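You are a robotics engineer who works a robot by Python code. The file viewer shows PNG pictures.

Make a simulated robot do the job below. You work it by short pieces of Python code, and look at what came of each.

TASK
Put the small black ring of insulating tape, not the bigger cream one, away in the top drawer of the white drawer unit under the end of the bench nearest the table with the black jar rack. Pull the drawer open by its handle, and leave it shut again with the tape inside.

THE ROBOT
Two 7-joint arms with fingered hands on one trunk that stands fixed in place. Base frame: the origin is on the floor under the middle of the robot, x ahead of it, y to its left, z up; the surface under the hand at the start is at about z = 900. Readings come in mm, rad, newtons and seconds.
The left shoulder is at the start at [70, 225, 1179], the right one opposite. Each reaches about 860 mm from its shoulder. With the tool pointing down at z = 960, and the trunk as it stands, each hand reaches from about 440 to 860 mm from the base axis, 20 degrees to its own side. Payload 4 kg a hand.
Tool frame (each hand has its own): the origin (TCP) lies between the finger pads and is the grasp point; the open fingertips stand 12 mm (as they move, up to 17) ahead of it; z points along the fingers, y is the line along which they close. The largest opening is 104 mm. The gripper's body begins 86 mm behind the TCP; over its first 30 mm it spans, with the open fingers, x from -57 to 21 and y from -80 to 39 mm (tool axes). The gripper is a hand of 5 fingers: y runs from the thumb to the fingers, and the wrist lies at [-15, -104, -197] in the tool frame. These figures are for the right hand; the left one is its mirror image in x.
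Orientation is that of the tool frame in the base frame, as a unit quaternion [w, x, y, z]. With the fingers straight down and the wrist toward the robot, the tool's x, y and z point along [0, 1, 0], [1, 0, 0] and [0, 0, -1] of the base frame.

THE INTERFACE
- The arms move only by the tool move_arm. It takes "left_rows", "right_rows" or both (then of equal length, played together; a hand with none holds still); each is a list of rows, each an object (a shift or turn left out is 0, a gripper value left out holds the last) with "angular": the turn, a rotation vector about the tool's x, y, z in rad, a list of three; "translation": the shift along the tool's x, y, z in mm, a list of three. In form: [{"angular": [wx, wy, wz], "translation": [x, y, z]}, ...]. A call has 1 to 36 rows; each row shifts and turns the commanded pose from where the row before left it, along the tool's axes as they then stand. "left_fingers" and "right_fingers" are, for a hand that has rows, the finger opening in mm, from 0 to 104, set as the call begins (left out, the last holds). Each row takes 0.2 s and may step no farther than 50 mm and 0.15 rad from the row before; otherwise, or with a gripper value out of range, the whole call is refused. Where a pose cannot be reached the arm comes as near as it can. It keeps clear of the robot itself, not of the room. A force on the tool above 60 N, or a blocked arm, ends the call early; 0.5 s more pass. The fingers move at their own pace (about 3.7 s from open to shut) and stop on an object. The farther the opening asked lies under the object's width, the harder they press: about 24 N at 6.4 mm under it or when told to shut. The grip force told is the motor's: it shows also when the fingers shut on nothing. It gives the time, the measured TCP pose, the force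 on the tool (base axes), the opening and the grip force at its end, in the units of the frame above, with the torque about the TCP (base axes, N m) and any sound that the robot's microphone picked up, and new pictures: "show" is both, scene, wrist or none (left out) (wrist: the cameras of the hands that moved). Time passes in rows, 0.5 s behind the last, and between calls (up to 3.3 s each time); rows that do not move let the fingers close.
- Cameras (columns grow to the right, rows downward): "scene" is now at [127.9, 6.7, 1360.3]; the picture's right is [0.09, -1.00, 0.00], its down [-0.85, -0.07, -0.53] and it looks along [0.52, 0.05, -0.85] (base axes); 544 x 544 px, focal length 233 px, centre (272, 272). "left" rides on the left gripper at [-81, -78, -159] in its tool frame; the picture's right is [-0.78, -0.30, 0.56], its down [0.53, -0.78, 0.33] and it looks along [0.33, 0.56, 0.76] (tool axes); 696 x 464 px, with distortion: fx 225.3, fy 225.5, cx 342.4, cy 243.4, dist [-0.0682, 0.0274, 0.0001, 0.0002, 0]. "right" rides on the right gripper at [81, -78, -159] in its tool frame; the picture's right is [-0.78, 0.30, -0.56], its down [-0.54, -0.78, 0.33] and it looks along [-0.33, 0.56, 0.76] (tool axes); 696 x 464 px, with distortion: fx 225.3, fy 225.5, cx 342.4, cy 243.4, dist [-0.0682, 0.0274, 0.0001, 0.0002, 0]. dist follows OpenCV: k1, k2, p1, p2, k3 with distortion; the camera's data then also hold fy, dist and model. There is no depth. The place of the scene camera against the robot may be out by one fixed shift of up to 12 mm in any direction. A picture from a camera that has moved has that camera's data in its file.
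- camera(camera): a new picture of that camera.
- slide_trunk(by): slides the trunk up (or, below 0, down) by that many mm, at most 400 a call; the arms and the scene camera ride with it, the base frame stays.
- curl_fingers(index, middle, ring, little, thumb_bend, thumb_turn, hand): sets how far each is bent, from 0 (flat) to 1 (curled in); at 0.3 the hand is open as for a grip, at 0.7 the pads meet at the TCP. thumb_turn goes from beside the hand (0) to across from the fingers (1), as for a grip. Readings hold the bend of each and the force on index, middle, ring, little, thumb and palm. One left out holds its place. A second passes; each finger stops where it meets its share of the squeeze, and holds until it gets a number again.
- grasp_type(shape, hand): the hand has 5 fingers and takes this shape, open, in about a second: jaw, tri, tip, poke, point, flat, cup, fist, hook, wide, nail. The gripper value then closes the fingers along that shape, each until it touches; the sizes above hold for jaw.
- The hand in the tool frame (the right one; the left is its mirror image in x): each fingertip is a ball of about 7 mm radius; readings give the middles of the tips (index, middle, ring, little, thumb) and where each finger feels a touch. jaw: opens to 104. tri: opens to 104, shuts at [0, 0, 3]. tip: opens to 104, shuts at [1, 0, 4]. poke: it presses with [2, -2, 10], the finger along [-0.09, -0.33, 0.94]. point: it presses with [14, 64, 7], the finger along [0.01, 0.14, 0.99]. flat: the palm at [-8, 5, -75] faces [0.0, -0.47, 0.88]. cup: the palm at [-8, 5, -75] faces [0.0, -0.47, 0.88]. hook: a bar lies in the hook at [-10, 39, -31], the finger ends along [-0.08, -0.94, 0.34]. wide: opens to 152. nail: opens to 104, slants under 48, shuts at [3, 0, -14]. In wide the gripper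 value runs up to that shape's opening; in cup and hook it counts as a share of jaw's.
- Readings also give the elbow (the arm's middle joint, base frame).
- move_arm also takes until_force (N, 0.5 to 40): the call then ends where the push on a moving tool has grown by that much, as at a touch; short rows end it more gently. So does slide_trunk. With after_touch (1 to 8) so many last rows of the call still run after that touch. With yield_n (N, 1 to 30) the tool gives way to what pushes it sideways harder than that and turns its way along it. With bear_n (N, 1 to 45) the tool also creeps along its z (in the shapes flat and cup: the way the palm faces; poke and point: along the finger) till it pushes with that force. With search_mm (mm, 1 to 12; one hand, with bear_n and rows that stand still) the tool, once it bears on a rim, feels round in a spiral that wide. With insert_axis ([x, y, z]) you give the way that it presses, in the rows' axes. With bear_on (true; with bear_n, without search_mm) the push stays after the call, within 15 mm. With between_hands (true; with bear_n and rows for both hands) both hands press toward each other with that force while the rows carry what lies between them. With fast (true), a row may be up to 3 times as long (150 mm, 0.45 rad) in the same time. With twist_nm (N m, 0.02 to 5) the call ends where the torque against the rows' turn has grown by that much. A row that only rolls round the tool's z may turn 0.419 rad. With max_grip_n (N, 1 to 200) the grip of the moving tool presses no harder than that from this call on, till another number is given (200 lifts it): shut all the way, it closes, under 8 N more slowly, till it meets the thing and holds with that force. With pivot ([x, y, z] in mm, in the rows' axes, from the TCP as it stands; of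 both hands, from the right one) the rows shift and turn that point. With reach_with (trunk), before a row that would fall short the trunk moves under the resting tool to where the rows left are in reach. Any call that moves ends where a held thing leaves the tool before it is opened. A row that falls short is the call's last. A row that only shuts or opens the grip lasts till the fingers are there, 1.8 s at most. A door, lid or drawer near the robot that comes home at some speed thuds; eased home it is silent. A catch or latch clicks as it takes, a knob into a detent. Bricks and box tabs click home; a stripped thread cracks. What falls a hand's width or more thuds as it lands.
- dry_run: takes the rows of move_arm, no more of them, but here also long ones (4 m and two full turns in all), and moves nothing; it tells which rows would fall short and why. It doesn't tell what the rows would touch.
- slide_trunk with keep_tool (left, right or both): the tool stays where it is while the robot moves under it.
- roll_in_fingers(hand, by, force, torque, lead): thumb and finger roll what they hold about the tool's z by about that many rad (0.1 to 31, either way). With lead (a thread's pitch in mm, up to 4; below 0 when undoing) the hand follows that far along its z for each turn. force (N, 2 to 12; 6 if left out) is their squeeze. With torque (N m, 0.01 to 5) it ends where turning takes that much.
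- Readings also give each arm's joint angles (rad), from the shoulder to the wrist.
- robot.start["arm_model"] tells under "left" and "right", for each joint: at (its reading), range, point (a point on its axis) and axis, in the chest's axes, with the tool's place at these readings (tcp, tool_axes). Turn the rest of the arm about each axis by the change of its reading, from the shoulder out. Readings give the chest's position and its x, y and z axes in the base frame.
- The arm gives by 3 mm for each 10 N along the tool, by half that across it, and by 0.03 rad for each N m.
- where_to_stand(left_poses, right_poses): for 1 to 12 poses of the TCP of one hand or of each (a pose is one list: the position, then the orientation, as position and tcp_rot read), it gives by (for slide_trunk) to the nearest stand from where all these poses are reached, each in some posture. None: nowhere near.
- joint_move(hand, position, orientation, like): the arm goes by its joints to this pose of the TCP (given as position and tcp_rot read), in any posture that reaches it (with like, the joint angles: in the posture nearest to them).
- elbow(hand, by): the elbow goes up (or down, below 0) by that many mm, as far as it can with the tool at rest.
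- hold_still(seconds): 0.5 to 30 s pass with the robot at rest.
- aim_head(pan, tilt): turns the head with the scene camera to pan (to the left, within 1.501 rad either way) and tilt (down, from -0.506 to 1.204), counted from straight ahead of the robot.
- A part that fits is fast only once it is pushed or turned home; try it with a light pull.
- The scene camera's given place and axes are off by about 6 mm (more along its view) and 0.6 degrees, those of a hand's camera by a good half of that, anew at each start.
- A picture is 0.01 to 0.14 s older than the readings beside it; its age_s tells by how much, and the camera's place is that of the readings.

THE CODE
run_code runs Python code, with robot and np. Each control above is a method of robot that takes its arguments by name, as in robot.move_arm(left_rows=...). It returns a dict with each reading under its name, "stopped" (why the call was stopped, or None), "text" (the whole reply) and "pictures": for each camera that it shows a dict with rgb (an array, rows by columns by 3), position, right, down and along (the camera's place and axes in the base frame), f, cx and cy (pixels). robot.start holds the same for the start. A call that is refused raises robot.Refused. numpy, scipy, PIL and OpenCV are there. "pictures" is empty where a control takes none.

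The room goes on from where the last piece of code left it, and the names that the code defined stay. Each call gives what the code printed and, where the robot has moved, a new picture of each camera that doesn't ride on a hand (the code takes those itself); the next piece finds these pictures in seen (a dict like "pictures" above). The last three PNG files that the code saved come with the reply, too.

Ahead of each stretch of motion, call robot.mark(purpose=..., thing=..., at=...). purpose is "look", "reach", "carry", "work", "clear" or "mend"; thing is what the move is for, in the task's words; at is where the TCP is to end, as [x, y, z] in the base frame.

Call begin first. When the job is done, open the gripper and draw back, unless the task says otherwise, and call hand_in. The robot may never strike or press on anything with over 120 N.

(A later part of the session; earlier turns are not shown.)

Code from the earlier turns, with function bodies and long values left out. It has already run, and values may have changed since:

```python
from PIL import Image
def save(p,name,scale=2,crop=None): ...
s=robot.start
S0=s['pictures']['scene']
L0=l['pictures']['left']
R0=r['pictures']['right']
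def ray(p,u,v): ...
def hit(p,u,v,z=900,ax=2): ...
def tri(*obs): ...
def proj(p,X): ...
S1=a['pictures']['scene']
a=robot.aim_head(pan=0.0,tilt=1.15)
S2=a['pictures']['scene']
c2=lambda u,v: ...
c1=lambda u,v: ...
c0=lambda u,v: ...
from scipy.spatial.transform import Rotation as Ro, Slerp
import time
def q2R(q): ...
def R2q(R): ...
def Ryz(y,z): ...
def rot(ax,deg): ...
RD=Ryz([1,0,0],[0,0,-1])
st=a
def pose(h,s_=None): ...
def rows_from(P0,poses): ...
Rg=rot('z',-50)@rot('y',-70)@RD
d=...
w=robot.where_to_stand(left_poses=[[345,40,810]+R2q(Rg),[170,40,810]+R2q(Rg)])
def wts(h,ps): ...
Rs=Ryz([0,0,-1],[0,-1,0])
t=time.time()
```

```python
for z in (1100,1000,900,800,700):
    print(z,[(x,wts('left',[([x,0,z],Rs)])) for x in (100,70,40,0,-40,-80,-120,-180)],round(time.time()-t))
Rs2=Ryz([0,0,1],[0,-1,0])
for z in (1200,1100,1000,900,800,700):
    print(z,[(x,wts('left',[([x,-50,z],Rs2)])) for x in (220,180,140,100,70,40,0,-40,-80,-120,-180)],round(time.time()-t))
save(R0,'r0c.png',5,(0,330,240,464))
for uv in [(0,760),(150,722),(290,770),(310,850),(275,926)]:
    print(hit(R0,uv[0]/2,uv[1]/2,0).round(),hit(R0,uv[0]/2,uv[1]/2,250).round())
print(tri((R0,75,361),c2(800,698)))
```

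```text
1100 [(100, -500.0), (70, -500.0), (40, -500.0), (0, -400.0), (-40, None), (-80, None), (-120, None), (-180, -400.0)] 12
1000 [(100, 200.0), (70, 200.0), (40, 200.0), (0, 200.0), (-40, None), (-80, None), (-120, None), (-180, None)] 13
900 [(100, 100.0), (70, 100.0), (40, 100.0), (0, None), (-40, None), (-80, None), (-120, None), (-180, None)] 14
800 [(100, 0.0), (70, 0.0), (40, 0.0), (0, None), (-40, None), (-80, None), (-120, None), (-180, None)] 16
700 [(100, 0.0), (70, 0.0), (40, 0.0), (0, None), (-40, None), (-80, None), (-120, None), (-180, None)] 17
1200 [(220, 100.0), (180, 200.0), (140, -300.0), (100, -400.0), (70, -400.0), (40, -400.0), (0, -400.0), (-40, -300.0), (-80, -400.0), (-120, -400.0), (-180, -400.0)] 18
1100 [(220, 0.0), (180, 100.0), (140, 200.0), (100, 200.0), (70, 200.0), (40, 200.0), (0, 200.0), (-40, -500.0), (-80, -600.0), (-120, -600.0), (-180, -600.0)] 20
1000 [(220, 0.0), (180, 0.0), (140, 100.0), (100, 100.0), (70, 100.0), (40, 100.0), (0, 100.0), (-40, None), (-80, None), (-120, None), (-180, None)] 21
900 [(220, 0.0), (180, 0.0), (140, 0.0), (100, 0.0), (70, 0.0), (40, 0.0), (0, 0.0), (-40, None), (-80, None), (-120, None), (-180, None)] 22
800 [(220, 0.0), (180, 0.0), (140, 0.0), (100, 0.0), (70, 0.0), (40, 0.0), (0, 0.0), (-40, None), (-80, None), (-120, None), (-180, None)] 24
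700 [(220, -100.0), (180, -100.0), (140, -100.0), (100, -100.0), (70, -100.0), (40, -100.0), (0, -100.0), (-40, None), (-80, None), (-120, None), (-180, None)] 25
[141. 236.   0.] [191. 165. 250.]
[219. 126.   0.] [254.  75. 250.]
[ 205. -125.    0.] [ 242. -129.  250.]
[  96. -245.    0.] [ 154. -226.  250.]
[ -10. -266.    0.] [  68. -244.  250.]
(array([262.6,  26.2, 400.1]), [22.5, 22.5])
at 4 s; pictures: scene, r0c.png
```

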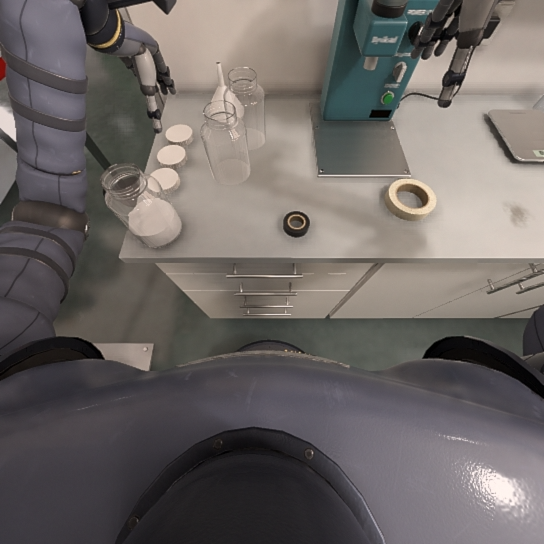

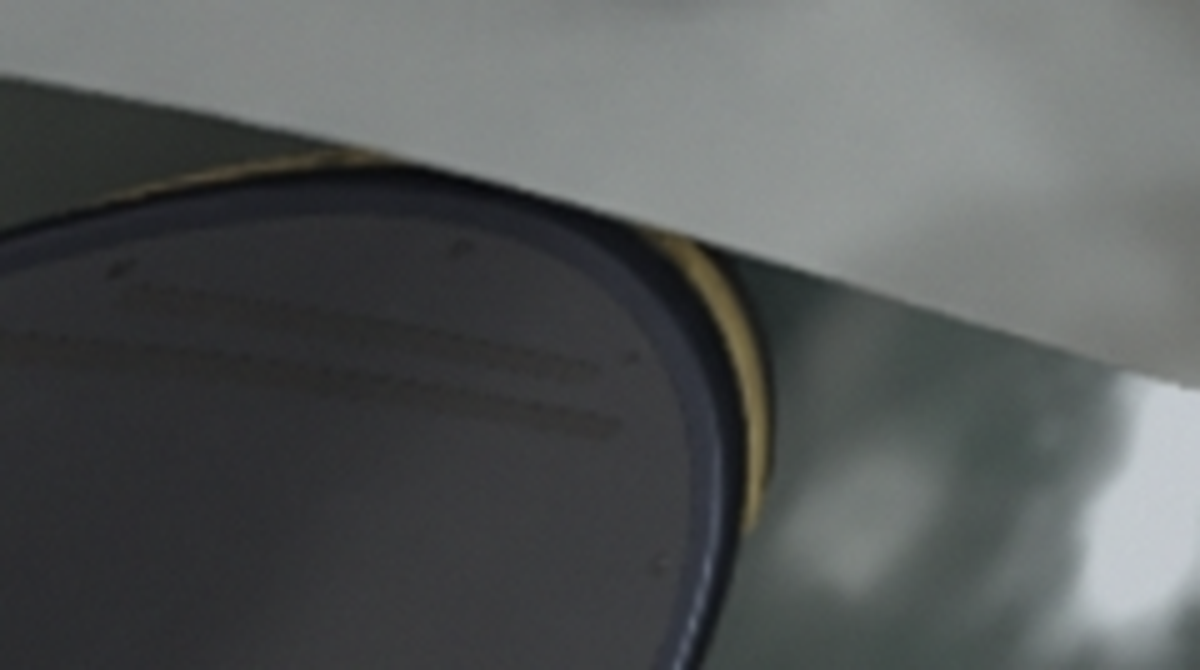

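```python
from scipy.optimize import least_squares
AM=s['arm_model']
def fk(h,q,cz):
    m=AM[h];R=np.eye(3);t=np.zeros(3);pts=[]
    for i in range(7):
        p=np.array(m['point'][i]);ax=np.array(m['axis'][i]);ax=ax/np.linalg.norm(ax)
        pts.append(R@p+t+[0,0,cz])
        Ri=Ro.from_rotvec(ax*(q[i]-m['at'][i])).as_matrix()
        t=t+R@(p-Ri@p);R=R@Ri
    return R@np.array(m['tcp'])+t+[0,0,cz],R@np.array(m['tool_axes']).T,np.array(pts)
def ik(h,p,R,q0,cz,w=3):
    lo,hi=np.array(AM[h]['range']).T;q0=np.clip(q0,lo+1e-3,hi-1e-3)
    def f(q):
        P,Q,_=fk(h,q,cz);return np.r_[P-p,300*Ro.from_matrix(R.T@Q).as_rotvec(),w*(q-q0)]
    r=least_squares(f,q0,bounds=(lo,hi));return r.x,np.linalg.norm(r.fun[:6])
def Rh(yaw,pitch): return rot('z',yaw)@rot('y',-(90-pitch))@RD
for yaw in (0,-10,-20):
  for pitch in (10,20,30):
    print(yaw,pitch,[(x,wts('left',[([345,45,810],Rh(yaw,pitch)),([x,45,810],Rh(yaw,pitch))])) for x in (230,210,190,170,150)])
def Ru(yaw,pitch): return Rh(yaw,pitch)@rot('z',180)
for yaw in (0,-10):
  for pitch in (10,25):
    print('U',yaw,pitch,[(x,wts('left',[([345,45,810],Ru(yaw,pitch)),([x,45,810],Ru(yaw,pitch))])) for x in (230,210,190,170,150)])
RT=rot('z',90)@RD
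print(wts('right',[([431,-59,912],RT),([431,-59,990],RT),([290,-100,960],RT),([290,-100,750],RT)]))
print('powder jar mouth',tri((S2,295/2.4,427/2.4),(S1,884/2,750/2)))
print('jar mouth',tri((S2,527/2.4,266/2.4),(L0,869/2,414/2),(R0,141/2,134/2)))
```

```text
0 10 [(230, 0.0), (210, 0.0), (190, None), (170, None), (150, None)]
0 20 [(230, 0.0), (210, 0.0), (190, None), (170, None), (150, None)]
0 30 [(230, 0.0), (210, 0.0), (190, None), (170, None), (150, None)]
-10 10 [(230, 0.0), (210, 0.0), (190, 0.0), (170, None), (150, None)]
-10 20 [(230, 0.0), (210, 0.0), (190, None), (170, None), (150, None)]
-10 30 [(230, 0.0), (210, 0.0), (190, None), (170, None), (150, None)]
-20 10 [(230, 0.0), (210, 0.0), (190, 0.0), (170, 0.0), (150, 0.0)]
-20 20 [(230, 0.0), (210, 0.0), (190, 0.0), (170, 0.0), (150, 0.0)]
-20 30 [(230, 0.0), (210, 0.0), (190, 0.0), (170, 0.0), (150, 0.0)]
U 0 10 [(230, 0.0), (210, 0.0), (190, 0.0), (170, 0.0), (150, None)]
U 0 25 [(230, 100.0), (210, 100.0), (190, 100.0), (170, 100.0), (150, 100.0)]
U -10 10 [(230, 0.0), (210, 0.0), (190, 0.0), (170, 0.0), (150, None)]
U -10 25 [(230, 100.0), (210, 100.0), (190, 100.0), (170, 100.0), (150, 100.0)]
0.0
powder jar mouth (array([ 435.7,  265. , 1039.2]), [4.1, 4.1])
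jar mouth (array([ 603.8,  104.2, 1059.3]), [2.5, 4.4, 2.6])
at 4 s; pictures: scene
```

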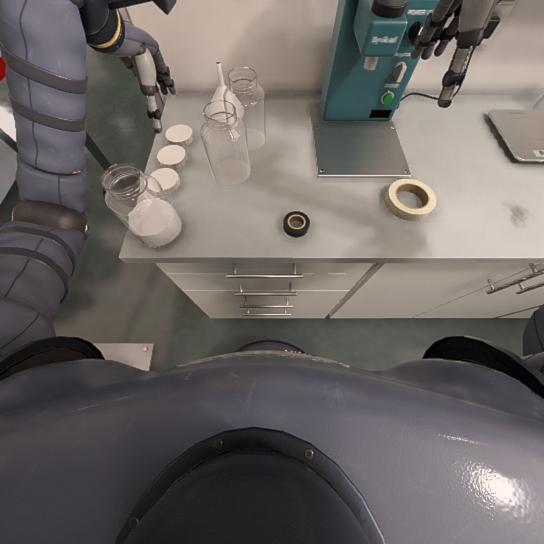

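```python
from scipy.interpolate import PchipInterpolator, CubicSpline
from scipy.spatial.transform import RotationSpline
def path(P0,wps,step=32,astep=0.10,ease=True):
    ps=np.array([P0[0]]+[w[0] for w in wps],float);Rs_=Ro.from_matrix([P0[1]]+[w[1] for w in wps])
    seg=[max(np.linalg.norm(ps[i+1]-ps[i])/step,(Rs_[i].inv()*Rs_[i+1]).magnitude()/astep,1e-3) for i in range(len(ps)-1)]
    T=np.r_[0,np.cumsum(seg)]
    n=int(np.ceil(T[-1]))+(2 if ease else 0)
    w=np.ones(n)
    if ease and n>=4: w[0]=w[-1]=0.35;w[1]=w[-2]=0.7
    ts=np.minimum(np.cumsum(w)/w.sum()*T[-1],T[-1])
    f=PchipInterpolator(T,ps);g=Slerp(T,Rs_)
    return [(f(t_),g(t_).as_matrix()) for t_ in ts]
for yaw,y in ((-15,55),(-18,55),(-20,55)):
    print(yaw,y,[(x,wts('left',[([x,y,810],Rh(yaw,15))])) for x in (190,170,150)])
RG=Rh(-18,15)
np.set_printoptions(suppress=True,linewidth=160)
for by in (100,160,220):
    cz=1179.7+by;print('by',by)
    for h,wps in (('left',[([400,110,1130],Rh(-10,55)),([270,60,930],Rh(-18,25)),([260,55,830],RG),([345,55,810],RG),([175,55,810],RG)]),
                  ('right',[([431,-59,1000],RT),([431,-59,912],RT),([431,-59,970],RT),([290,-100,960],RT),([290,-100,760],RT)])):
        p,R=pose(h);P=(p+[0,0,by],R);q=np.array(st[h+'_joint angles'])
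        for w in wps:
            em=0
            for pp,RR in path(P,[w],50,0.15,False):
                q,e=ik(h,pp,RR,q,cz);em=max(em,e)
            P=(np.array(w[0],float),w[1]);pts=fk(h,q,cz)[2]
            print('  ',h,w[0],q.round(2),'err',round(em,1),'elb',pts[3].round(),'wr',pts[5].round())
```

```text
-15 55 [(190, 0.0), (170, 0.0), (150, 0.0)]
-18 55 [(190, 0.0), (170, 0.0), (150, 0.0)]
-20 55 [(190, 0.0), (170, 0.0), (150, 0.0)]
by 100
   left [400, 110, 1130] [ 0.59  0.46 -0.91  2.51 -0.17 -1.7   0.86] err 74.9 elb [ 249.  359. 1036.] wr [ 270.  112. 1223.]
   left [270, 60, 930] [ 0.01  0.75 -1.61  2.04 -1.87 -1.37  1.91] err 66.6 elb [  73.  435. 1024.] wr [ 63. 143. 919.]
   left [260, 55, 830] [ 0.02  0.52 -1.64  1.44 -2.04 -1.62  2.26] err 0.0 elb [ 74. 371. 983.] wr [ 58. 137. 780.]
   left [345, 55, 810] [ 0.14  0.46 -1.58  1.31 -1.95 -1.53  2.39] err 0.0 elb [113. 355. 979.] wr [143. 137. 760.]
   left [175, 55, 810] [-0.11  0.45 -1.69  1.29 -2.12 -1.77  2.26] err 0.0 elb [ 33. 351. 977.] wr [-27. 137. 760.]
   right [431, -59, 1000] [ 0.84  0.64 -0.92  1.96  1.4  -1.33 -0.51] err 0.0 elb [ 281. -410. 1106.] wr [ 446. -163. 1197.]
   right [431, -59, 912] [ 0.7   0.63 -0.99  1.85  1.3  -1.19 -0.66] err 0.0 elb [ 256. -407. 1076.] wr [ 446. -163. 1109.]
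   right [431, -59, 970] [ 0.79  0.65 -0.95  1.93  1.36 -1.28 -0.56] err 0.0 elb [ 272. -411. 1096.] wr [ 446. -163. 1167.]
   right [290, -100, 960] [ 0.53  0.96 -0.94  2.41  1.22 -1.15 -0.39] err 0.0 elb [ 182. -486. 1111.] wr [ 305. -204. 1157.]
   right [290, -100, 760] [ 0.29  0.82 -1.13  1.92  1.05 -0.79 -0.76] err 0.0 elb [ 146. -453. 1053.] wr [ 305. -204.  957.]
by 160
   left [400, 110, 1130] [ 0.21  0.62 -0.91  2.51 -0.48 -1.32  0.96] err 49.0 elb [ 141.  403. 1070.] wr [ 237.  137. 1198.]
   left [270, 60, 930] [-0.14  0.66 -1.42  1.8  -2.   -1.3   2.11] err 24.2 elb [  36.  413. 1070.] wr [ 63. 143. 919.]
   left [260, 55, 830] [-0.08  0.37 -1.46  1.1  -2.16 -1.63  2.48] err 0.0 elb [  47.  326. 1026.] wr [ 58. 137. 780.]
   left [345, 55, 810] [ 0.06  0.29 -1.42  0.92 -2.1  -1.55  2.62] err 0.0 elb [  91.  301. 1019.] wr [143. 137. 760.]
   left [175, 55, 810] [-0.2   0.28 -1.5   0.9  -2.21 -1.8   2.51] err 0.0 elb [   8.  298. 1023.] wr [-27. 137. 760.]
   right [431, -59, 1000] [ 0.76  0.65 -1.    1.89  1.34 -1.22 -0.6 ] err 0.0 elb [ 266. -412. 1150.] wr [ 446. -163. 1197.]
   right [431, -59, 912] [ 0.65  0.61 -1.06  1.73  1.28 -1.07 -0.76] err 0.0 elb [ 246. -401. 1122.] wr [ 446. -163. 1109.]
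   right [431, -59, 970] [ 0.72  0.64 -1.02  1.85  1.31 -1.17 -0.66] err 0.0 elb [ 258. -409. 1140.] wr [ 446. -163. 1167.]
   right [290, -100, 960] [ 0.45  0.95 -1.04  2.3   1.12 -1.02 -0.48] err 0.0 elb [ 168. -483. 1158.] wr [ 305. -204. 1157.]
   right [290, -100, 760] [ 0.28  0.74 -1.2   1.71  1.11 -0.67 -0.91] err 0.0 elb [ 148. -434. 1096.] wr [ 305. -204.  957.]
by 220
   left [400, 110, 1130] [-0.04  0.67 -0.82  2.51 -0.58 -1.14  0.99] err 15.5 elb [  72.  418. 1132.] wr [ 211.  156. 1223.]
   left [270, 60, 930] [-0.2   0.55 -1.3   1.54 -2.11 -1.3   2.3 ] err 0.1 elb [  17.  381. 1113.] wr [ 63. 143. 919.]
   left [260, 55, 830] [-0.08  0.12 -1.34  0.56 -2.23 -1.75  2.75] err 0.1 elb [  48.  247. 1071.] wr [ 58. 137. 780.]
   left [345, 55, 810] [ 0.1  -0.08 -1.3   0.13 -2.19 -1.75  2.99] err 6.9 elb [ 107.  181. 1074.] wr [142. 138. 769.]
   left [175, 55, 810] [-0.17 -0.08 -1.34  0.12 -2.23 -1.99  2.89] err 9.5 elb [  20.  180. 1076.] wr [-27. 139. 772.]
   right [431, -59, 1000] [ 0.7   0.64 -1.07  1.79  1.3  -1.1  -0.7 ] err 0.0 elb [ 254. -408. 1195.] wr [ 446. -163. 1197.]
   right [431, -59, 912] [ 0.6   0.57 -1.11  1.58  1.28 -0.96 -0.88] err 0.0 elb [ 240. -388. 1168.] wr [ 446. -163. 1109.]
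   right [431, -59, 970] [ 0.66  0.62 -1.08  1.73  1.29 -1.05 -0.76] err 0.0 elb [ 249. -403. 1186.] wr [ 446. -163. 1167.]
   right [290, -100, 960] [ 0.39  0.91 -1.12  2.16  1.06 -0.9  -0.58] err 0.0 elb [ 160. -475. 1203.] wr [ 305. -204. 1157.]
   right [290, -100, 760] [ 0.28  0.64 -1.24  1.47  1.24 -0.57 -1.12] err 0.0 elb [ 151. -407. 1136.] wr [ 305. -204.  957.]
at 4 s; pictures: scene
```

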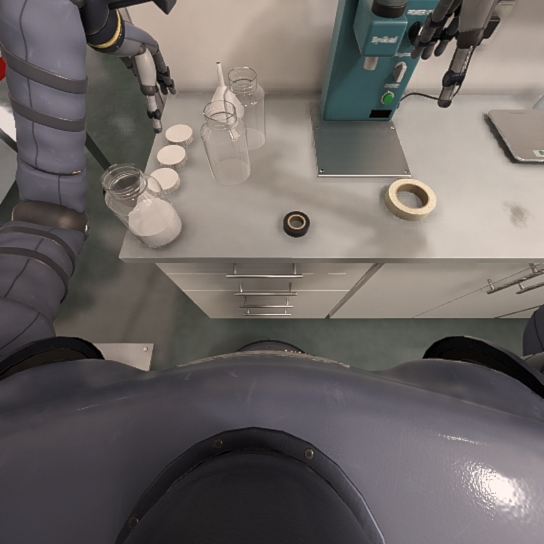

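```python
def brief(r,hs=('left','right')):
    print('stopped',r['stopped'],'t',r.get('time'),'chest',r.get('chest position'),[ (k,r[k]) for k in r if 'sound' in k or 'heard' in k])
    for h in hs:
        print(h,{k[len(h)+1:]:(np.round(v,3).tolist() if isinstance(v,np.ndarray) else v) for k,v in r.items() if k.startswith(h+'_')})
robot.mark(purpose='reach',thing='handle of the top drawer',at=[577,198,1234])
st=robot.slide_trunk(by=150,keep_tool='right');brief(st)
RG=Rh(-17,15)
wl=[([500,100,1150],Rh(-12,38)),([370,55,1040],Rh(-17,25)),([275,55,920],Rh(-17,18)),([265,55,840],RG)]
pl=path(pose('left'),wl,34,0.11);print(len(pl))
print(robot.dry_run(left_rows=rows_from(pose('left'),pl))['text'])
wr=[([431,-59,1010],RT)]
pr=path(pose('right'),wr,34,0.11);print(len(pr))
print(robot.dry_run(right_rows=rows_from(pose('right'),pr))['text'])
```

```text
stopped None t 6.5 chest [0.4, -0.7, 1329.2] []
left {'position': [577.8, 198.2, 1233.5], 'tcp_rot': [-0.001, 0.707, 0.707, -0.001], 'wrist_force': [0.0, -0.5, -0.8], 'wrist_torque': [0.0, -0.03, 0.0], 'gripper_width': 103.9, 'grasp_force': 0.1, 'shape': 'jaw', 'bend': [0.3, 0.3, 0.3, 0.3, 0.3, 0.97], 'finger forces': [0.0, 0.1, 0.0, 0.1, 0.0, 0.0], 'fingertips': [[-5.5, 57.9, 2.9], [11.1, 58.6, 3.8], [28.0, 59.6, -0.2], [42.8, 56.5, -18.7], [0.0, -59.6, 1.9]], 'joint angles': [1.031, 0.428, -0.421, 1.855, 0.588, -2.0, 0.546], 'elbow': [340.8, 355.0, 1187.2]}
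right {'position': [486.2, -229.3, 1183.4], 'tcp_rot': [0.0, 0.707, 0.707, 0.0], 'wrist_force': [0.7, -0.5, -0.4], 'wrist_torque': [0.0, -0.01, -0.02], 'gripper_width': 103.7, 'grasp_force': 0.0, 'shape': 'jaw', 'bend': [0.3, 0.3, 0.3, 0.3, 0.3, 0.97], 'finger forces': [0.1, 0.0, 0.1, 0.1, 0.0, 0.0], 'fingertips': [[6.3, 57.9, 3.4], [-11.2, 58.6, 3.7], [-27.9, 58.6, 0.3], [-42.9, 57.3, -18.7], [-0.3, -58.9, 2.1]], 'joint angles': [1.063, 0.969, -0.778, 2.232, 0.976, -1.7, 0.974], 'elbow': [248.3, -488.9, 1245.1]}
23
every row is in reach
left fingertips at the last pose, as now bent (base frame): [[280.0, 45.0, 897.0], [287.0, 61.0, 897.0], [288.0, 78.0, 899.0], [274.0, 98.0, 901.0], [252.0, 60.0, 784.0]]
17
every row is in reach
right fingertips at the last pose, as now bent (base frame): [[426.0, 0.0, 1008.0], [443.0, 1.0, 1007.0], [460.0, 1.0, 1011.0], [475.0, -1.0, 1030.0], [432.0, -117.0, 1009.0]]
at 6 s; pictures: scene
```

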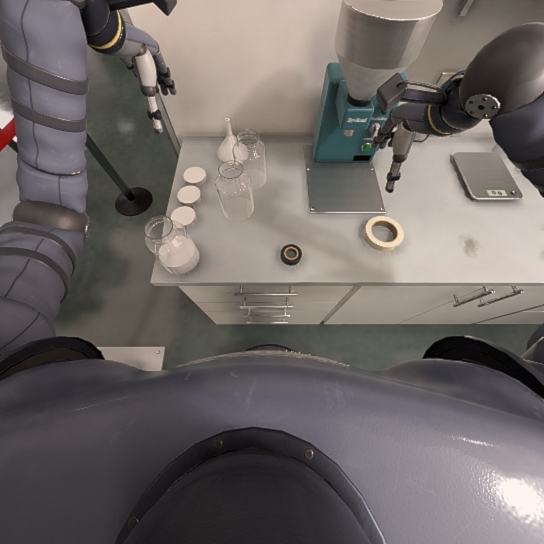

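```python
S3=seen['scene'];print({k:v for k,v in S3.items() if k!='rgb'})
save(S3,'s3c.png',6,(140,230,380,340))
def handpts(h,w=104):
    g=w/2+7
    P=[[6,g,3,9],[-11,g,4,9],[-28,g,0,9],[-43,g,-19,9],[0,-g,2,9],[0,-45,-45,15],[0,-35,-80,20],[10,45,-50,14],[-45,45,-60,14],[5,20,-85,20],[-38,20,-85,20],[-15,-44,-117,42],[-15,-70,-152,45],[-15,-104,-197,55],[81,-78,-159,28]]
    P=np.array(P,float)
    if h=='left': P[:,0]*=-1
    return P
def dcyl(X,c,r,zt):
    a_=np.hypot(X[:,0]-c[0],X[:,1]-c[1])-r;b=X[:,2]-zt
    return np.where((a_>0)&(b>0),np.hypot(a_,b),np.maximum(a_,b))
def dbox(X,lo,hi):
    d_=np.maximum(np.array(lo)-X,X-np.array(hi));return np.linalg.norm(np.maximum(d_,0),axis=1)+np.minimum(d_.max(1),0)
def clear(h,pl,w=104):
    q=np.array(st[h+'_joint angles']);cz=st['chest position'][2];H=handpts(h,w)
    for p,R in pl:
        q,e=ik(h,p,R,q,cz);pts=fk(h,q,cz)[2]
        X=np.vstack([p+H[:,:3]@R.T,np.linspace(pts[3],pts[5],8)]);r_=np.r_[H[:,3],[60]*8]
        print(p.round(),'jar1',round((dcyl(X,(432,268),62,1045)-r_).min()),'jar2',round((dcyl(X,(604,104),58,1065)-r_).min()),'bench',round((dbox(X,(346,-2000,870),(950,336,900))-r_).min()),q.round(2),pts[3].round())
clear('left',pl)
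```

```text
{'position': array([ 117. ,   -0.2, 1501. ]), 'right': array([-0.0009, -1.    , -0.0001]), 'down': array([-0.9126,  0.0009, -0.409 ]), 'along': array([ 0.409 , -0.0003, -0.9126]), 'f': 232.7, 'cx': 272.0, 'cy': 272.0, 'age_s': 0.026}
[ 578.  194. 1232.] jar1 94 jar2 160 bench 224 [ 1.01  0.43 -0.42  1.88  0.57 -1.97  0.55] [ 337.  355. 1184.]
[ 576.  185. 1229.] jar1 87 jar2 159 bench 214 [ 0.97  0.43 -0.43  1.95  0.54 -1.92  0.57] [ 329.  356. 1172.]
[ 572.  172. 1224.] jar1 80 jar2 146 bench 198 [ 0.9   0.45 -0.44  2.05  0.48 -1.83  0.59] [ 316.  360. 1155.]
[ 565.  160. 1216.] jar1 77 jar2 132 bench 183 [ 0.81  0.46 -0.45  2.15  0.41 -1.74  0.61] [ 299.  364. 1137.]
[ 557.  149. 1207.] jar1 82 jar2 119 bench 170 [ 0.72  0.48 -0.48  2.23  0.31 -1.63  0.64] [ 279.  370. 1118.]
[ 546.  138. 1196.] jar1 86 jar2 106 bench 163 [ 0.61  0.5  -0.51  2.31  0.2  -1.51  0.67] [ 253.  375. 1099.]
[ 535.  127. 1184.] jar1 93 jar2 94 bench 163 [ 0.5   0.52 -0.55  2.37  0.05 -1.37  0.7 ] [ 224.  380. 1081.]
[ 522.  116. 1172.] jar1 100 jar2 85 bench 172 [ 0.37  0.54 -0.58  2.41 -0.12 -1.22  0.74] [ 190.  384. 1066.]
[ 509.  106. 1159.] jar1 106 jar2 80 bench 186 [ 0.23  0.54 -0.61  2.42 -0.32 -1.04  0.8 ] [ 153.  385. 1052.]
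[ 495.   97. 1145.] jar1 108 jar2 81 bench 188 [ 0.11  0.53 -0.63  2.41 -0.51 -0.89  0.87] [ 117.  381. 1041.]
[ 475.   86. 1128.] jar1 106 jar2 95 bench 170 [-0.01  0.5  -0.65  2.4  -0.68 -0.78  0.94] [  82.  373. 1034.]
[ 450.   75. 1108.] jar1 104 jar2 101 bench 148 [-0.16  0.46 -0.65  2.38 -0.91 -0.65  1.05] [  38.  361. 1030.]
[ 422.   65. 1086.] jar1 109 jar2 106 bench 125 [-0.3   0.43 -0.65  2.34 -1.23 -0.54  1.27] [  -5.  353. 1034.]
[ 394.   58. 1063.] jar1 120 jar2 121 bench 101 [-0.34  0.5  -0.75  2.28 -1.59 -0.6   1.61] [ -15.  372. 1045.]
[ 370.   55. 1040.] jar1 119 jar2 140 bench 76 [-0.34  0.57 -0.86  2.2  -1.83 -0.72  1.85] [ -12.  391. 1055.]
[ 346.   55. 1016.] jar1 120 jar2 163 bench 56 [-0.35  0.6  -0.94  2.12 -1.98 -0.84  1.99] [ -14.  398. 1061.]
[321.  55. 991.] jar1 127 jar2 189 bench 48 [-0.35  0.61 -1.    2.02 -2.1  -0.95  2.09] [ -18.  400. 1063.]
[298.  55. 965.] jar1 139 jar2 213 bench 58 [-0.36  0.6  -1.06  1.9  -2.2  -1.07  2.18] [ -20.  396. 1061.]
[281.  55. 938.] jar1 149 jar2 231 bench 73 [-0.35  0.57 -1.09  1.77 -2.27 -1.17  2.26] [ -20.  387. 1056.]
[273.  55. 908.] jar1 155 jar2 240 bench 72 [-0.32  0.52 -1.12  1.62 -2.32 -1.26  2.34] [ -16.  374. 1047.]
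[267.  55. 876.] jar1 159 jar2 247 bench 55 [-0.29  0.46 -1.14  1.45 -2.35 -1.35  2.42] [  -9.  356. 1036.]
[265.  55. 852.] jar1 161 jar2 250 bench 49 [-0.26  0.41 -1.15  1.3  -2.37 -1.42  2.48] [  -3.  339. 1028.]
[265.  55. 840.] jar1 161 jar2 250 bench 49 [-0.25  0.38 -1.15  1.22 -2.38 -1.46  2.52] [   1.  329. 1023.]
at 6 s; pictures: s3c.png
```

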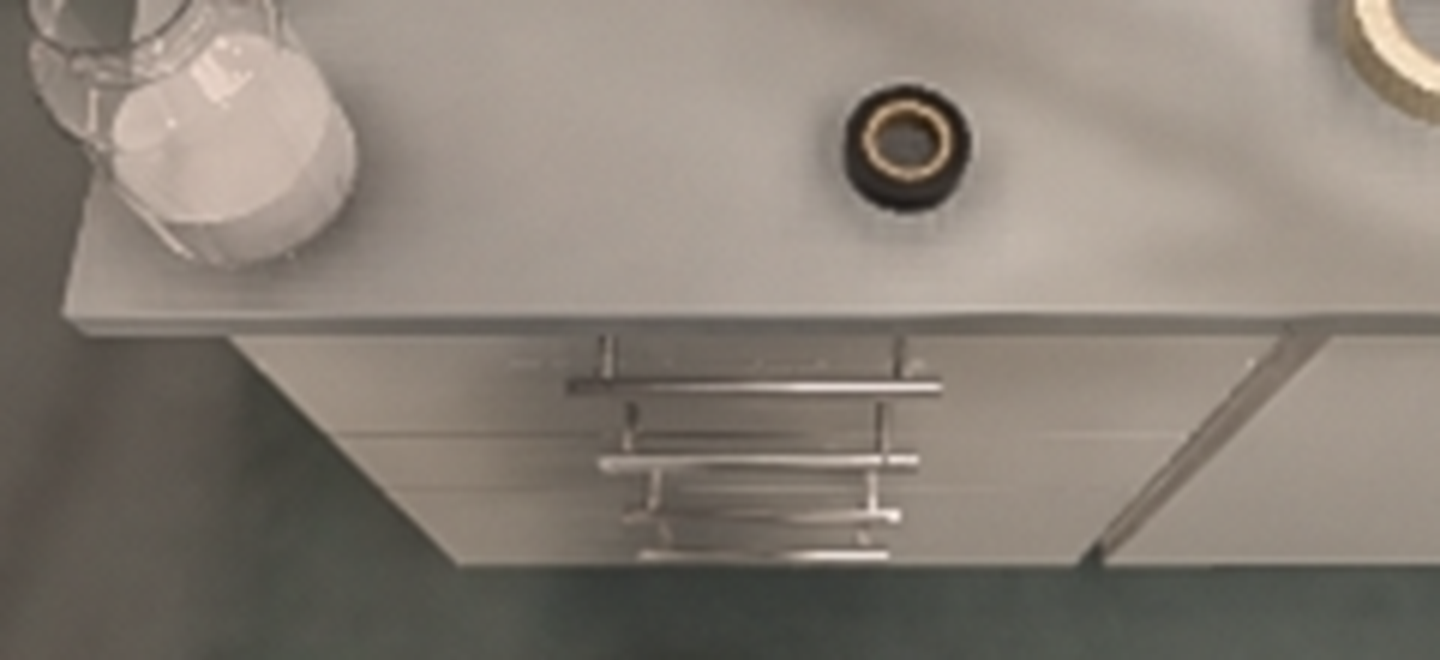

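```python
c3=lambda u,v:(S3,140+u/6,230+v/6)
print('barL',tri(c2(581,380),c3(568,387)),'barR',tri(c2(965,380),c3(943,387)))
print('corner',tri(c2(45,288),c3(63,315)),'tape',tri(c2(932,108),c3(907,141)),'bot',tri(c2(500,590),c3(458,565)),tri(c2(1078,590),c3(1080,565)))
wl=[([500,100,1150],Rh(-12,38)),([370,55,1045],Rh(-17,25)),([280,52,925],Rh(-17,18)),([285,50,810],RG)]
pl=path(pose('left'),wl,34,0.11)
rows=rows_from(pose('left'),pl)
d=robot.dry_run(left_rows=rows);print(d['text'])
if 'every row' in d['text']:
    robot.mark(purpose='reach',thing='handle of the top drawer',at=[285,50,810])
    st=robot.move_arm(left_rows=rows,left_fingers=44,show='both');brief(st)
    L1=st['pictures']['left'];S4=st['pictures']['scene']
    save(L1,'l1.png',2);save(S4,'s4c.png',6,(140,230,380,380))
```

```text
barL (array([355.5, 118.9, 793.4]), [0.1, 0.1]) barR (array([355.1, -80.8, 794. ]), [0.1, 0.1])
corner (array([360.5, 344.1, 886.3]), [0.4, 0.4]) tape (array([437. , -55.4, 916.1]), [0.2, 0.2]) bot (array([387.6, 315.5, 174.1]), [0.3, 0.3]) (array([ 383.9, -269.7,  189.1]), [0.1, 0.1])
every row is in reach
left fingertips at the last pose, as now bent (base frame): [[301.0, 40.0, 866.0], [307.0, 55.0, 867.0], [308.0, 73.0, 869.0], [294.0, 93.0, 871.0], [273.0, 54.0, 753.0]]
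stopped None t 11.8 chest [0.3, -0.5, 1329.0] []
left {'position': [284.9, 48.5, 812.9], 'tcp_rot': [0.491, 0.638, 0.47, 0.363], 'wrist_force': [-0.1, -0.1, -0.2], 'wrist_torque': [0.0, 0.01, 0.0], 'gripper_width': 44.6, 'grasp_force': 0.1, 'shape': 'jaw', 'bend': [0.53, 0.53, 0.53, 0.53, 0.52, 1.0], 'finger forces': [0.0, 0.0, 0.1, 0.0, 0.0, 0.0], 'fingertips': [[-6.1, 29.0, 4.1], [10.3, 29.2, 3.8], [27.1, 30.5, -0.5], [42.5, 31.7, -11.9], [-0.1, -29.0, 2.8]], 'joint angles': [-0.169, 0.298, -1.178, 1.045, -2.354, -1.506, 2.581], 'elbow': [22.4, 305.3, 1012.0]}
right {'position': [486.2, -228.9, 1184.1], 'tcp_rot': [0.0, 0.707, 0.707, 0.0], 'wrist_force': [0.1, -0.7, -0.1], 'wrist_torque': [-0.02, 0.01, -0.02], 'gripper_width': 103.7, 'grasp_force': 0.0, 'shape': 'jaw', 'bend': [0.3, 0.3, 0.3, 0.3, 0.3, 0.97], 'finger forces': [0.0, 0.0, 0.0, 0.0, 0.0, 0.0], 'fingertips': [[6.3, 57.9, 3.4], [-11.2, 58.6, 3.7], [-27.9, 58.6, 0.3], [-42.9, 57.3, -18.7], [-0.3, -58.9, 2.1]], 'joint angles': [1.065, 0.969, -0.777, 2.232, 0.977, -1.702, 0.974], 'elbow': [249.5, -488.9, 1245.7]}
at 12 s; pictures: scene, l1.png, s4c.png
```

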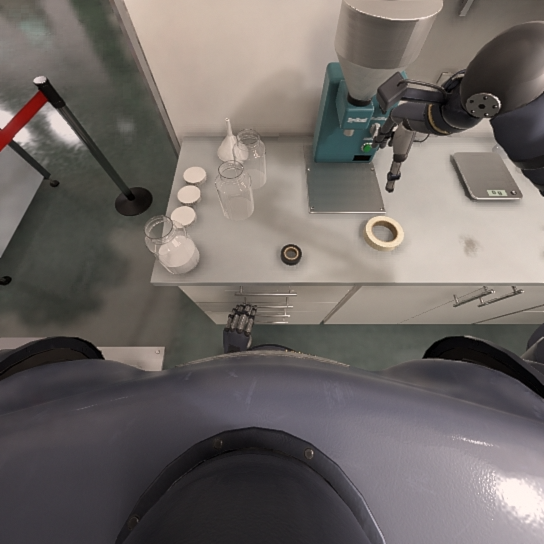

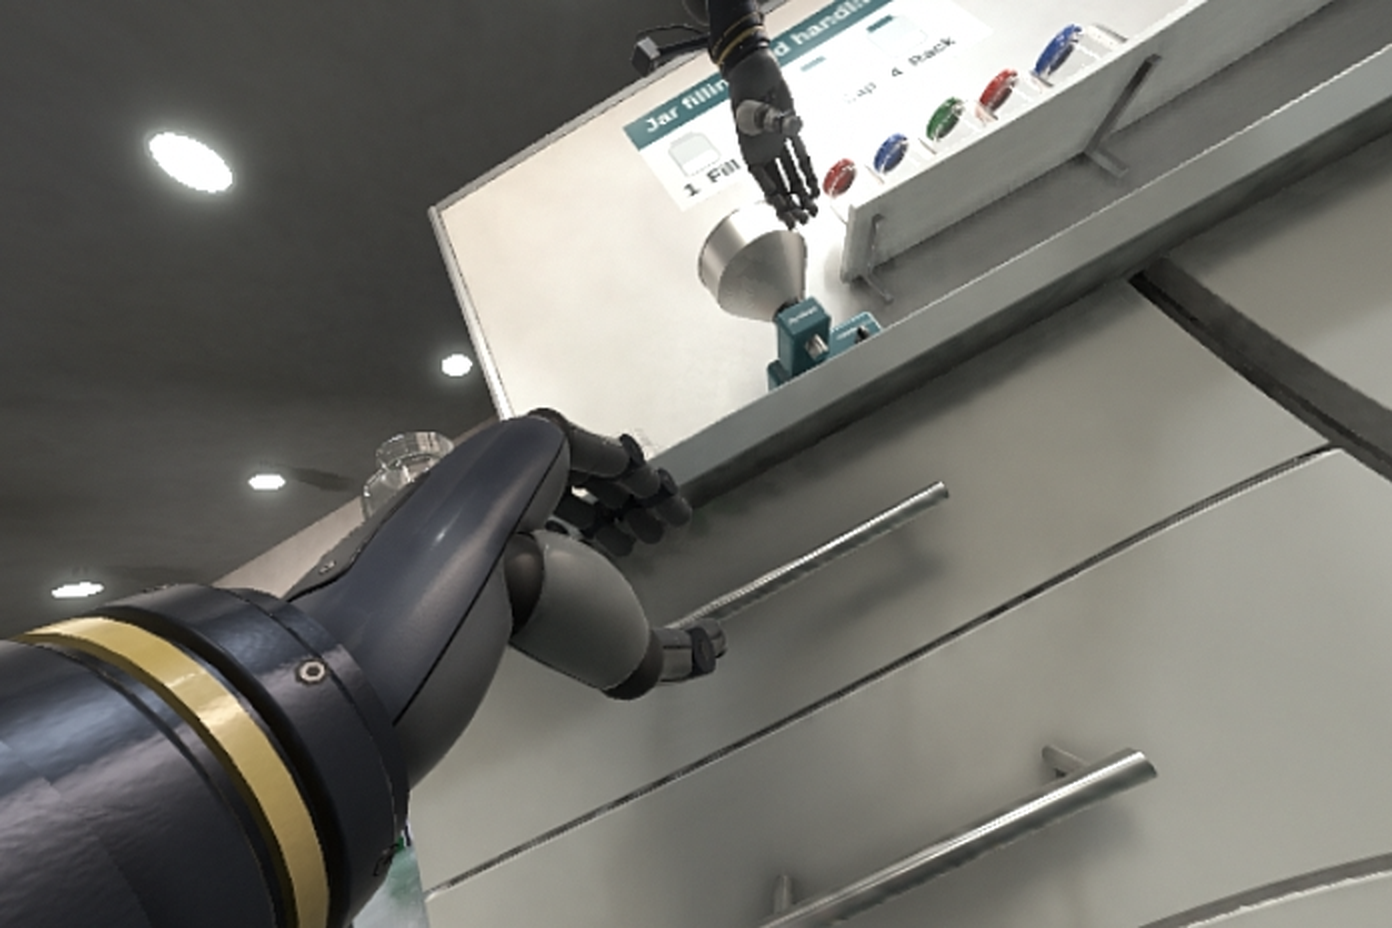

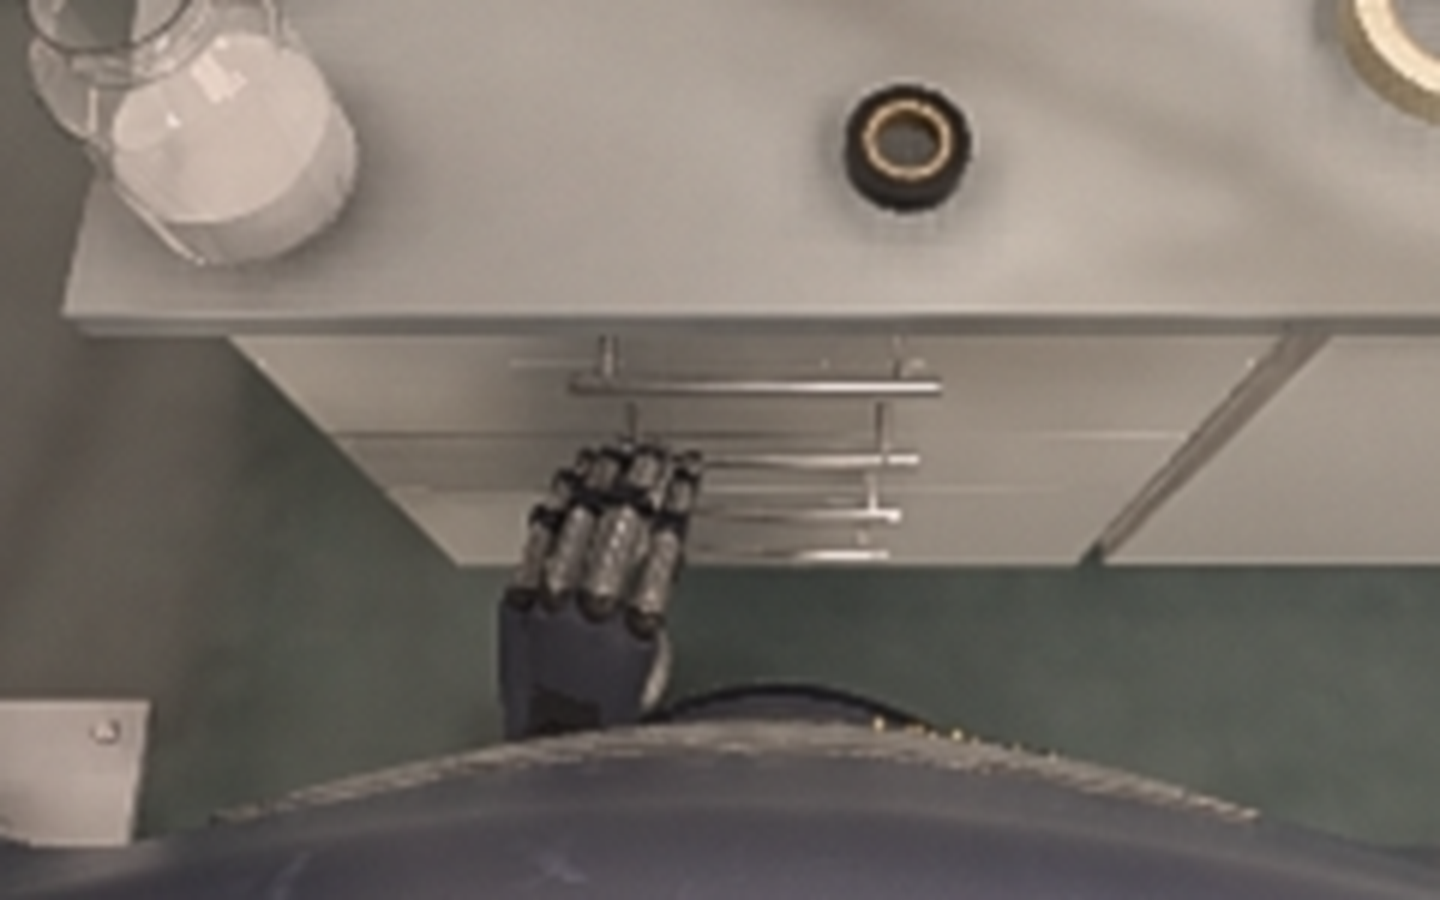

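```python
from PIL import ImageDraw
def overlay(p,pts,name,scale,crop):
    im=Image.fromarray(np.asarray(p['rgb']).astype(np.uint8)).crop(crop);im=im.resize((int(im.width*scale),int(im.height*scale)),Image.LANCZOS)
    dr=ImageDraw.Draw(im)
    for X in pts:
        u,v=(proj(p,X)-crop[:2])*scale;dr.ellipse([u-3,v-3,u+3,v+3],fill=(255,0,0))
    im.save(name)
def tips(h):
    p,R=pose(h);return p+np.array(st[h+'_fingertips'])@R.T
print(L1['position'])
print('barR',tri(c3(943,387),(L1,944/2,489/2)))
print('bar2R',tri(c3(919,460),(L1,1148/2,763/2)))
print('post2R',tri(c3(882,404),(L1,1048/2,753/2)),'post2L',tri(c3(632,404),(L1,783/2,880/2)))
for uv in [(944,489),(820,556),(700,617)]: print(hit(L1,uv[0]/2,uv[1]/2,350,0).round(1))
for uv in [(1128,281),(1335,445),(428,893),(900,385)]: print('front',hit(L1,uv[0]/2,uv[1]/2,385,0).round(1))
for uv in [(900,320),(900,357)]: print('bench',hit(L1,uv[0]/2,uv[1]/2,350,0).round(1))
print(tips('left').round(1))
overlay(L1,list(tips('left'))+list(tips('right')),'l1o.png',4,(250,70,520,370))
overlay(S4,list(tips('left')),'s4o.png',12,(205,275,310,360))
overlay(S4,list(tips('right')),'s4r.png',10,(355,120,440,205))
```

```text
[ 94.9  20.5 778.1]
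barR (array([351.8, -84. , 798.9]), [4.2, 4.2])
bar2R (array([352.2, -84. , 654.6]), [5.1, 5.1])
post2R (array([388.4, -61.8, 657.3]), [4.9, 4.9]) post2L (array([391.7,  96.2, 655.1]), [4.8, 4.8])
[350.  -87.9 798.8]
[350.  -11.5 798.6]
[350.   62.6 799.6]
front [ 385.  -281.3  862.6]
front [ 385.  -280.9  728.2]
front [385.  300.4 727.8]
front [ 385.  -120.5  874.7]
bench [ 350.  -128.7  900.1]
bench [ 350.  -114.   878.6]
[[293.9  39.3 839.9]
 [298.5  55.  840.2]
 [299.9  72.2 842.6]
 [294.2  90.1 846.7]
 [280.4  49.8 784.1]]
at 12 s; pictures: l1o.png, s4o.png, s4r.png
```

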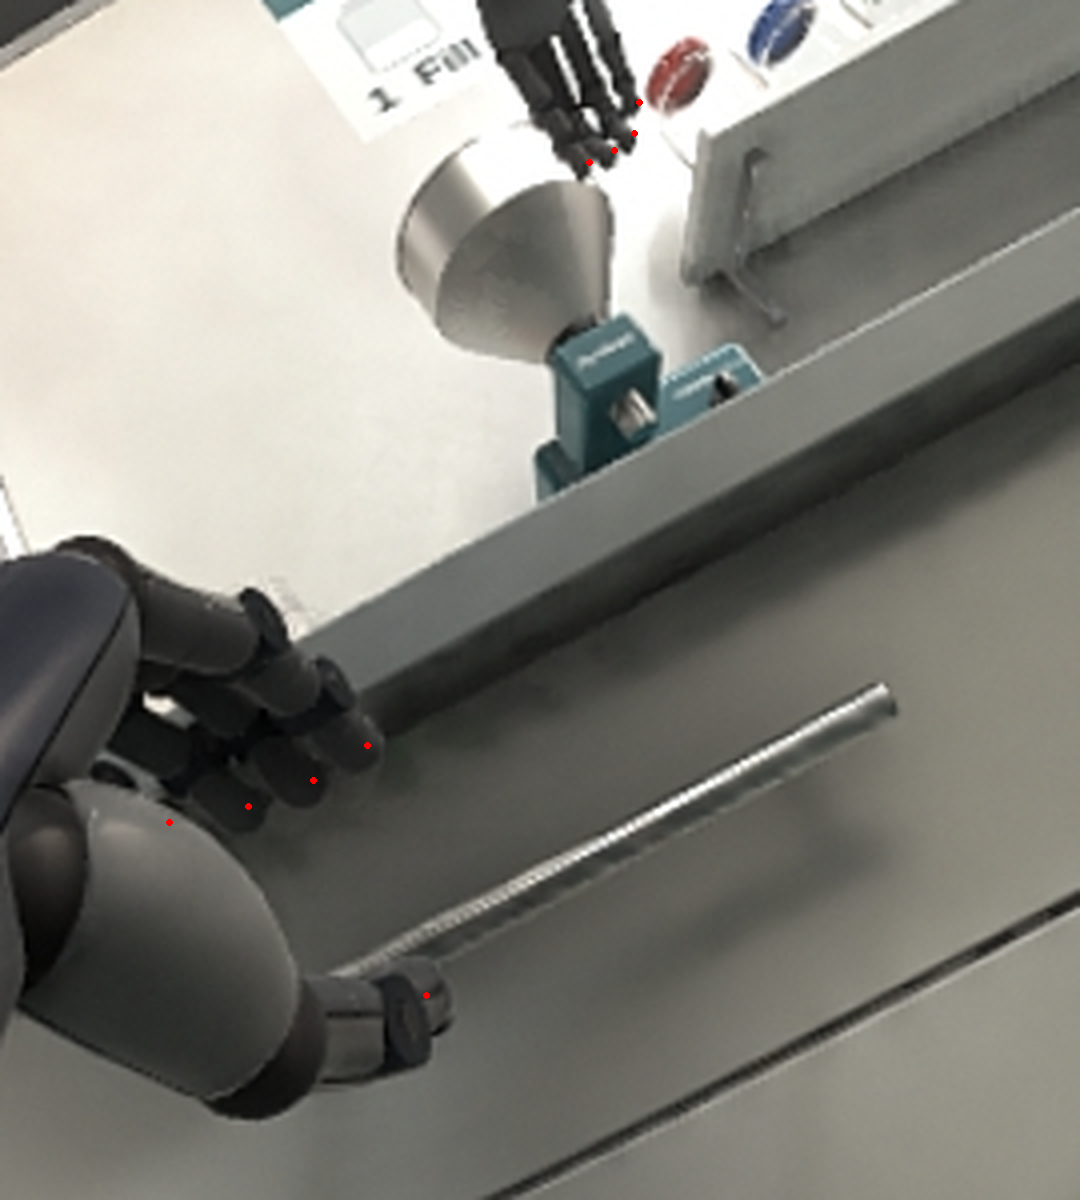

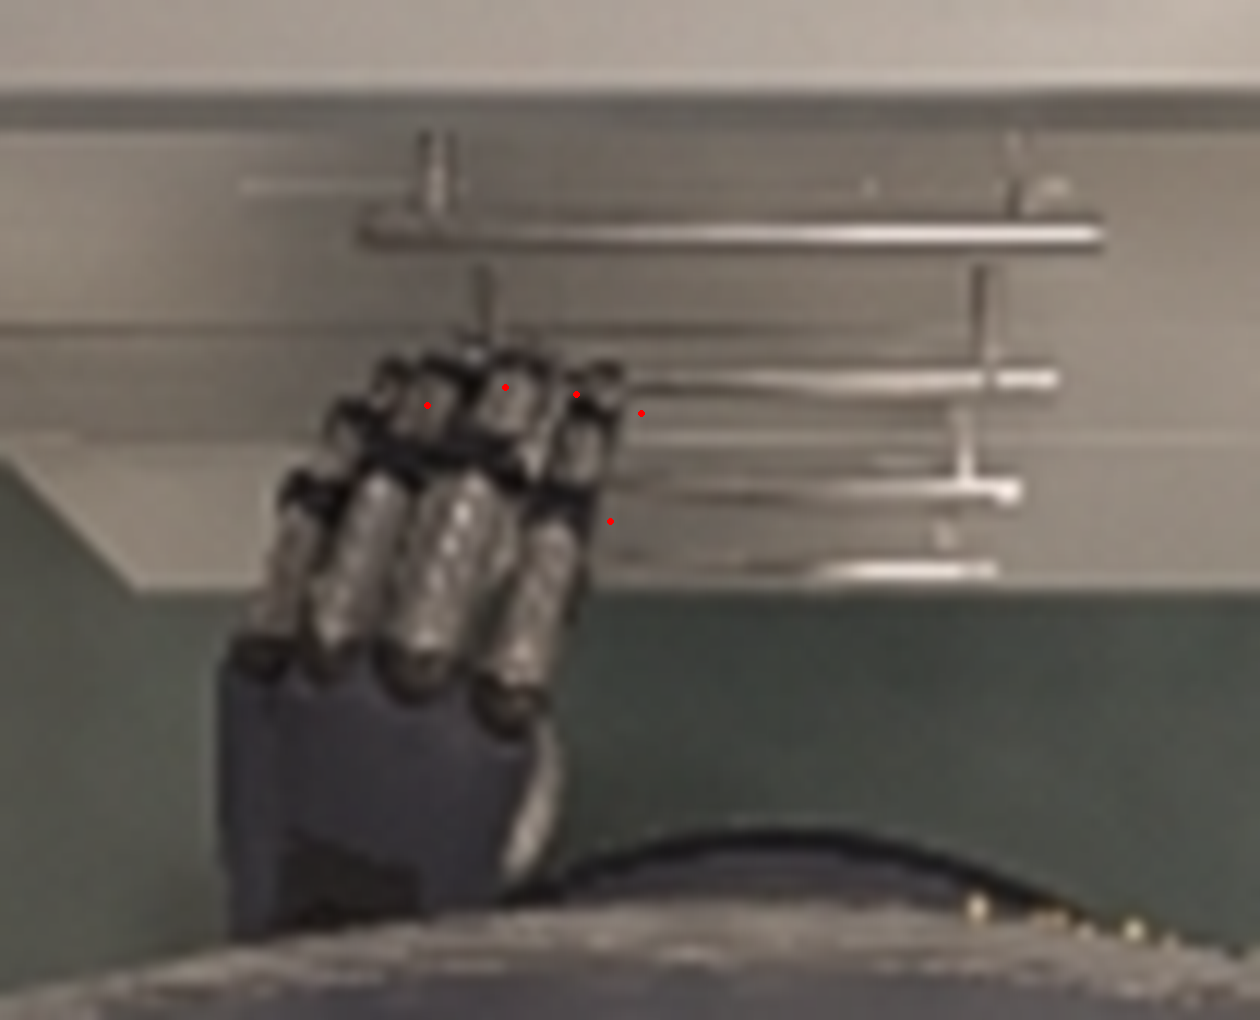

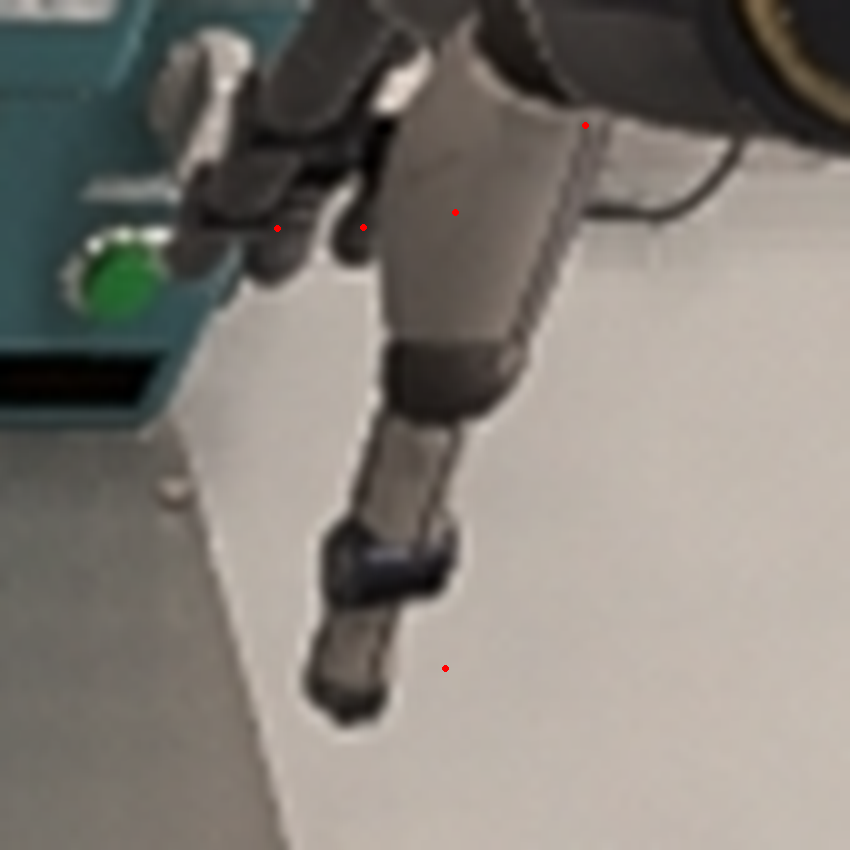

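```python
for y,yaw in ((34,-17),(34,-20),(45,-17),(50,-17)):
    Rr=Rh(yaw,15)
    print(y,yaw,robot.dry_run(left_rows=rows_from(pose('left'),[([x,y,798],Rr) for x in (354,300,250,210,190,180,170,160,150)]))['text'].split('\n')[0])
```

```text
34 -17 left hand would fall short: row 8, 9 (row 8: the arm would meet the robot's body; short by 9.0 mm and 0.0 rad; no clear posture reaches the last pose from here; it does with the tool turned by [0.0, 0.192, -0.175] rad about the base axes; with reach_with the robot looks for a place from which the rows are in reach)
34 -20 every row is in reach
45 -17 every row is in reach
50 -17 every row is in reach
at 12 s; pictures: scene
```

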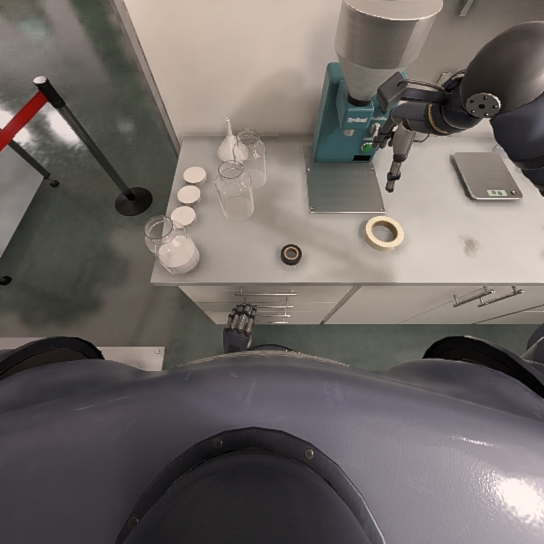

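```python
RG=Rh(-20,15)
pl=path(pose('left'),[([322,38,799],RG),([355,35,797],RG)],18,0.1)
robot.mark(purpose='reach',thing='handle of the top drawer',at=[355,35,797])
st=robot.move_arm(left_rows=rows_from(pose('left'),pl),show='both');brief(st,['left'])
L2=st['pictures']['left'];S5=st['pictures']['scene']
print(tips('left').round(1))
overlay(L2,list(tips('left'))+[[350,y,798] for y in (-88,-40,0,35)],'l2o.png',4,(250,150,580,400))
save(S5,'s5c.png',12,(205,265,310,350))
```

```text
stopped None t 13.6 chest [0.4, -0.7, 1329.0] []
left {'position': [355.7, 37.0, 796.4], 'tcp_rot': [0.497, 0.65, 0.457, 0.348], 'wrist_force': [-0.4, -0.1, 0.5], 'wrist_torque': [0.02, 0.03, -0.01], 'gripper_width': 44.6, 'grasp_force': 0.0, 'shape': 'jaw', 'bend': [0.53, 0.53, 0.53, 0.53, 0.52, 1.0], 'finger forces': [0.0, 0.0, 0.0, 0.0, 0.1, 0.1], 'fingertips': [[-6.1, 29.0, 4.1], [10.3, 29.2, 3.8], [27.1, 30.5, -0.5], [42.5, 31.7, -11.9], [-0.1, -29.0, 2.8]], 'joint angles': [-0.014, 0.227, -1.187, 0.881, -2.325, -1.445, 2.697], 'elbow': [72.0, 282.8, 1002.4]}
[[364.5  27.4 823.3]
 [369.9  42.9 823.5]
 [372.   60.  825.9]
 [367.2  78.1 830. ]
 [351.   38.5 767.7]]
at 14 s; pictures: scene, l2o.png, s5c.png
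```

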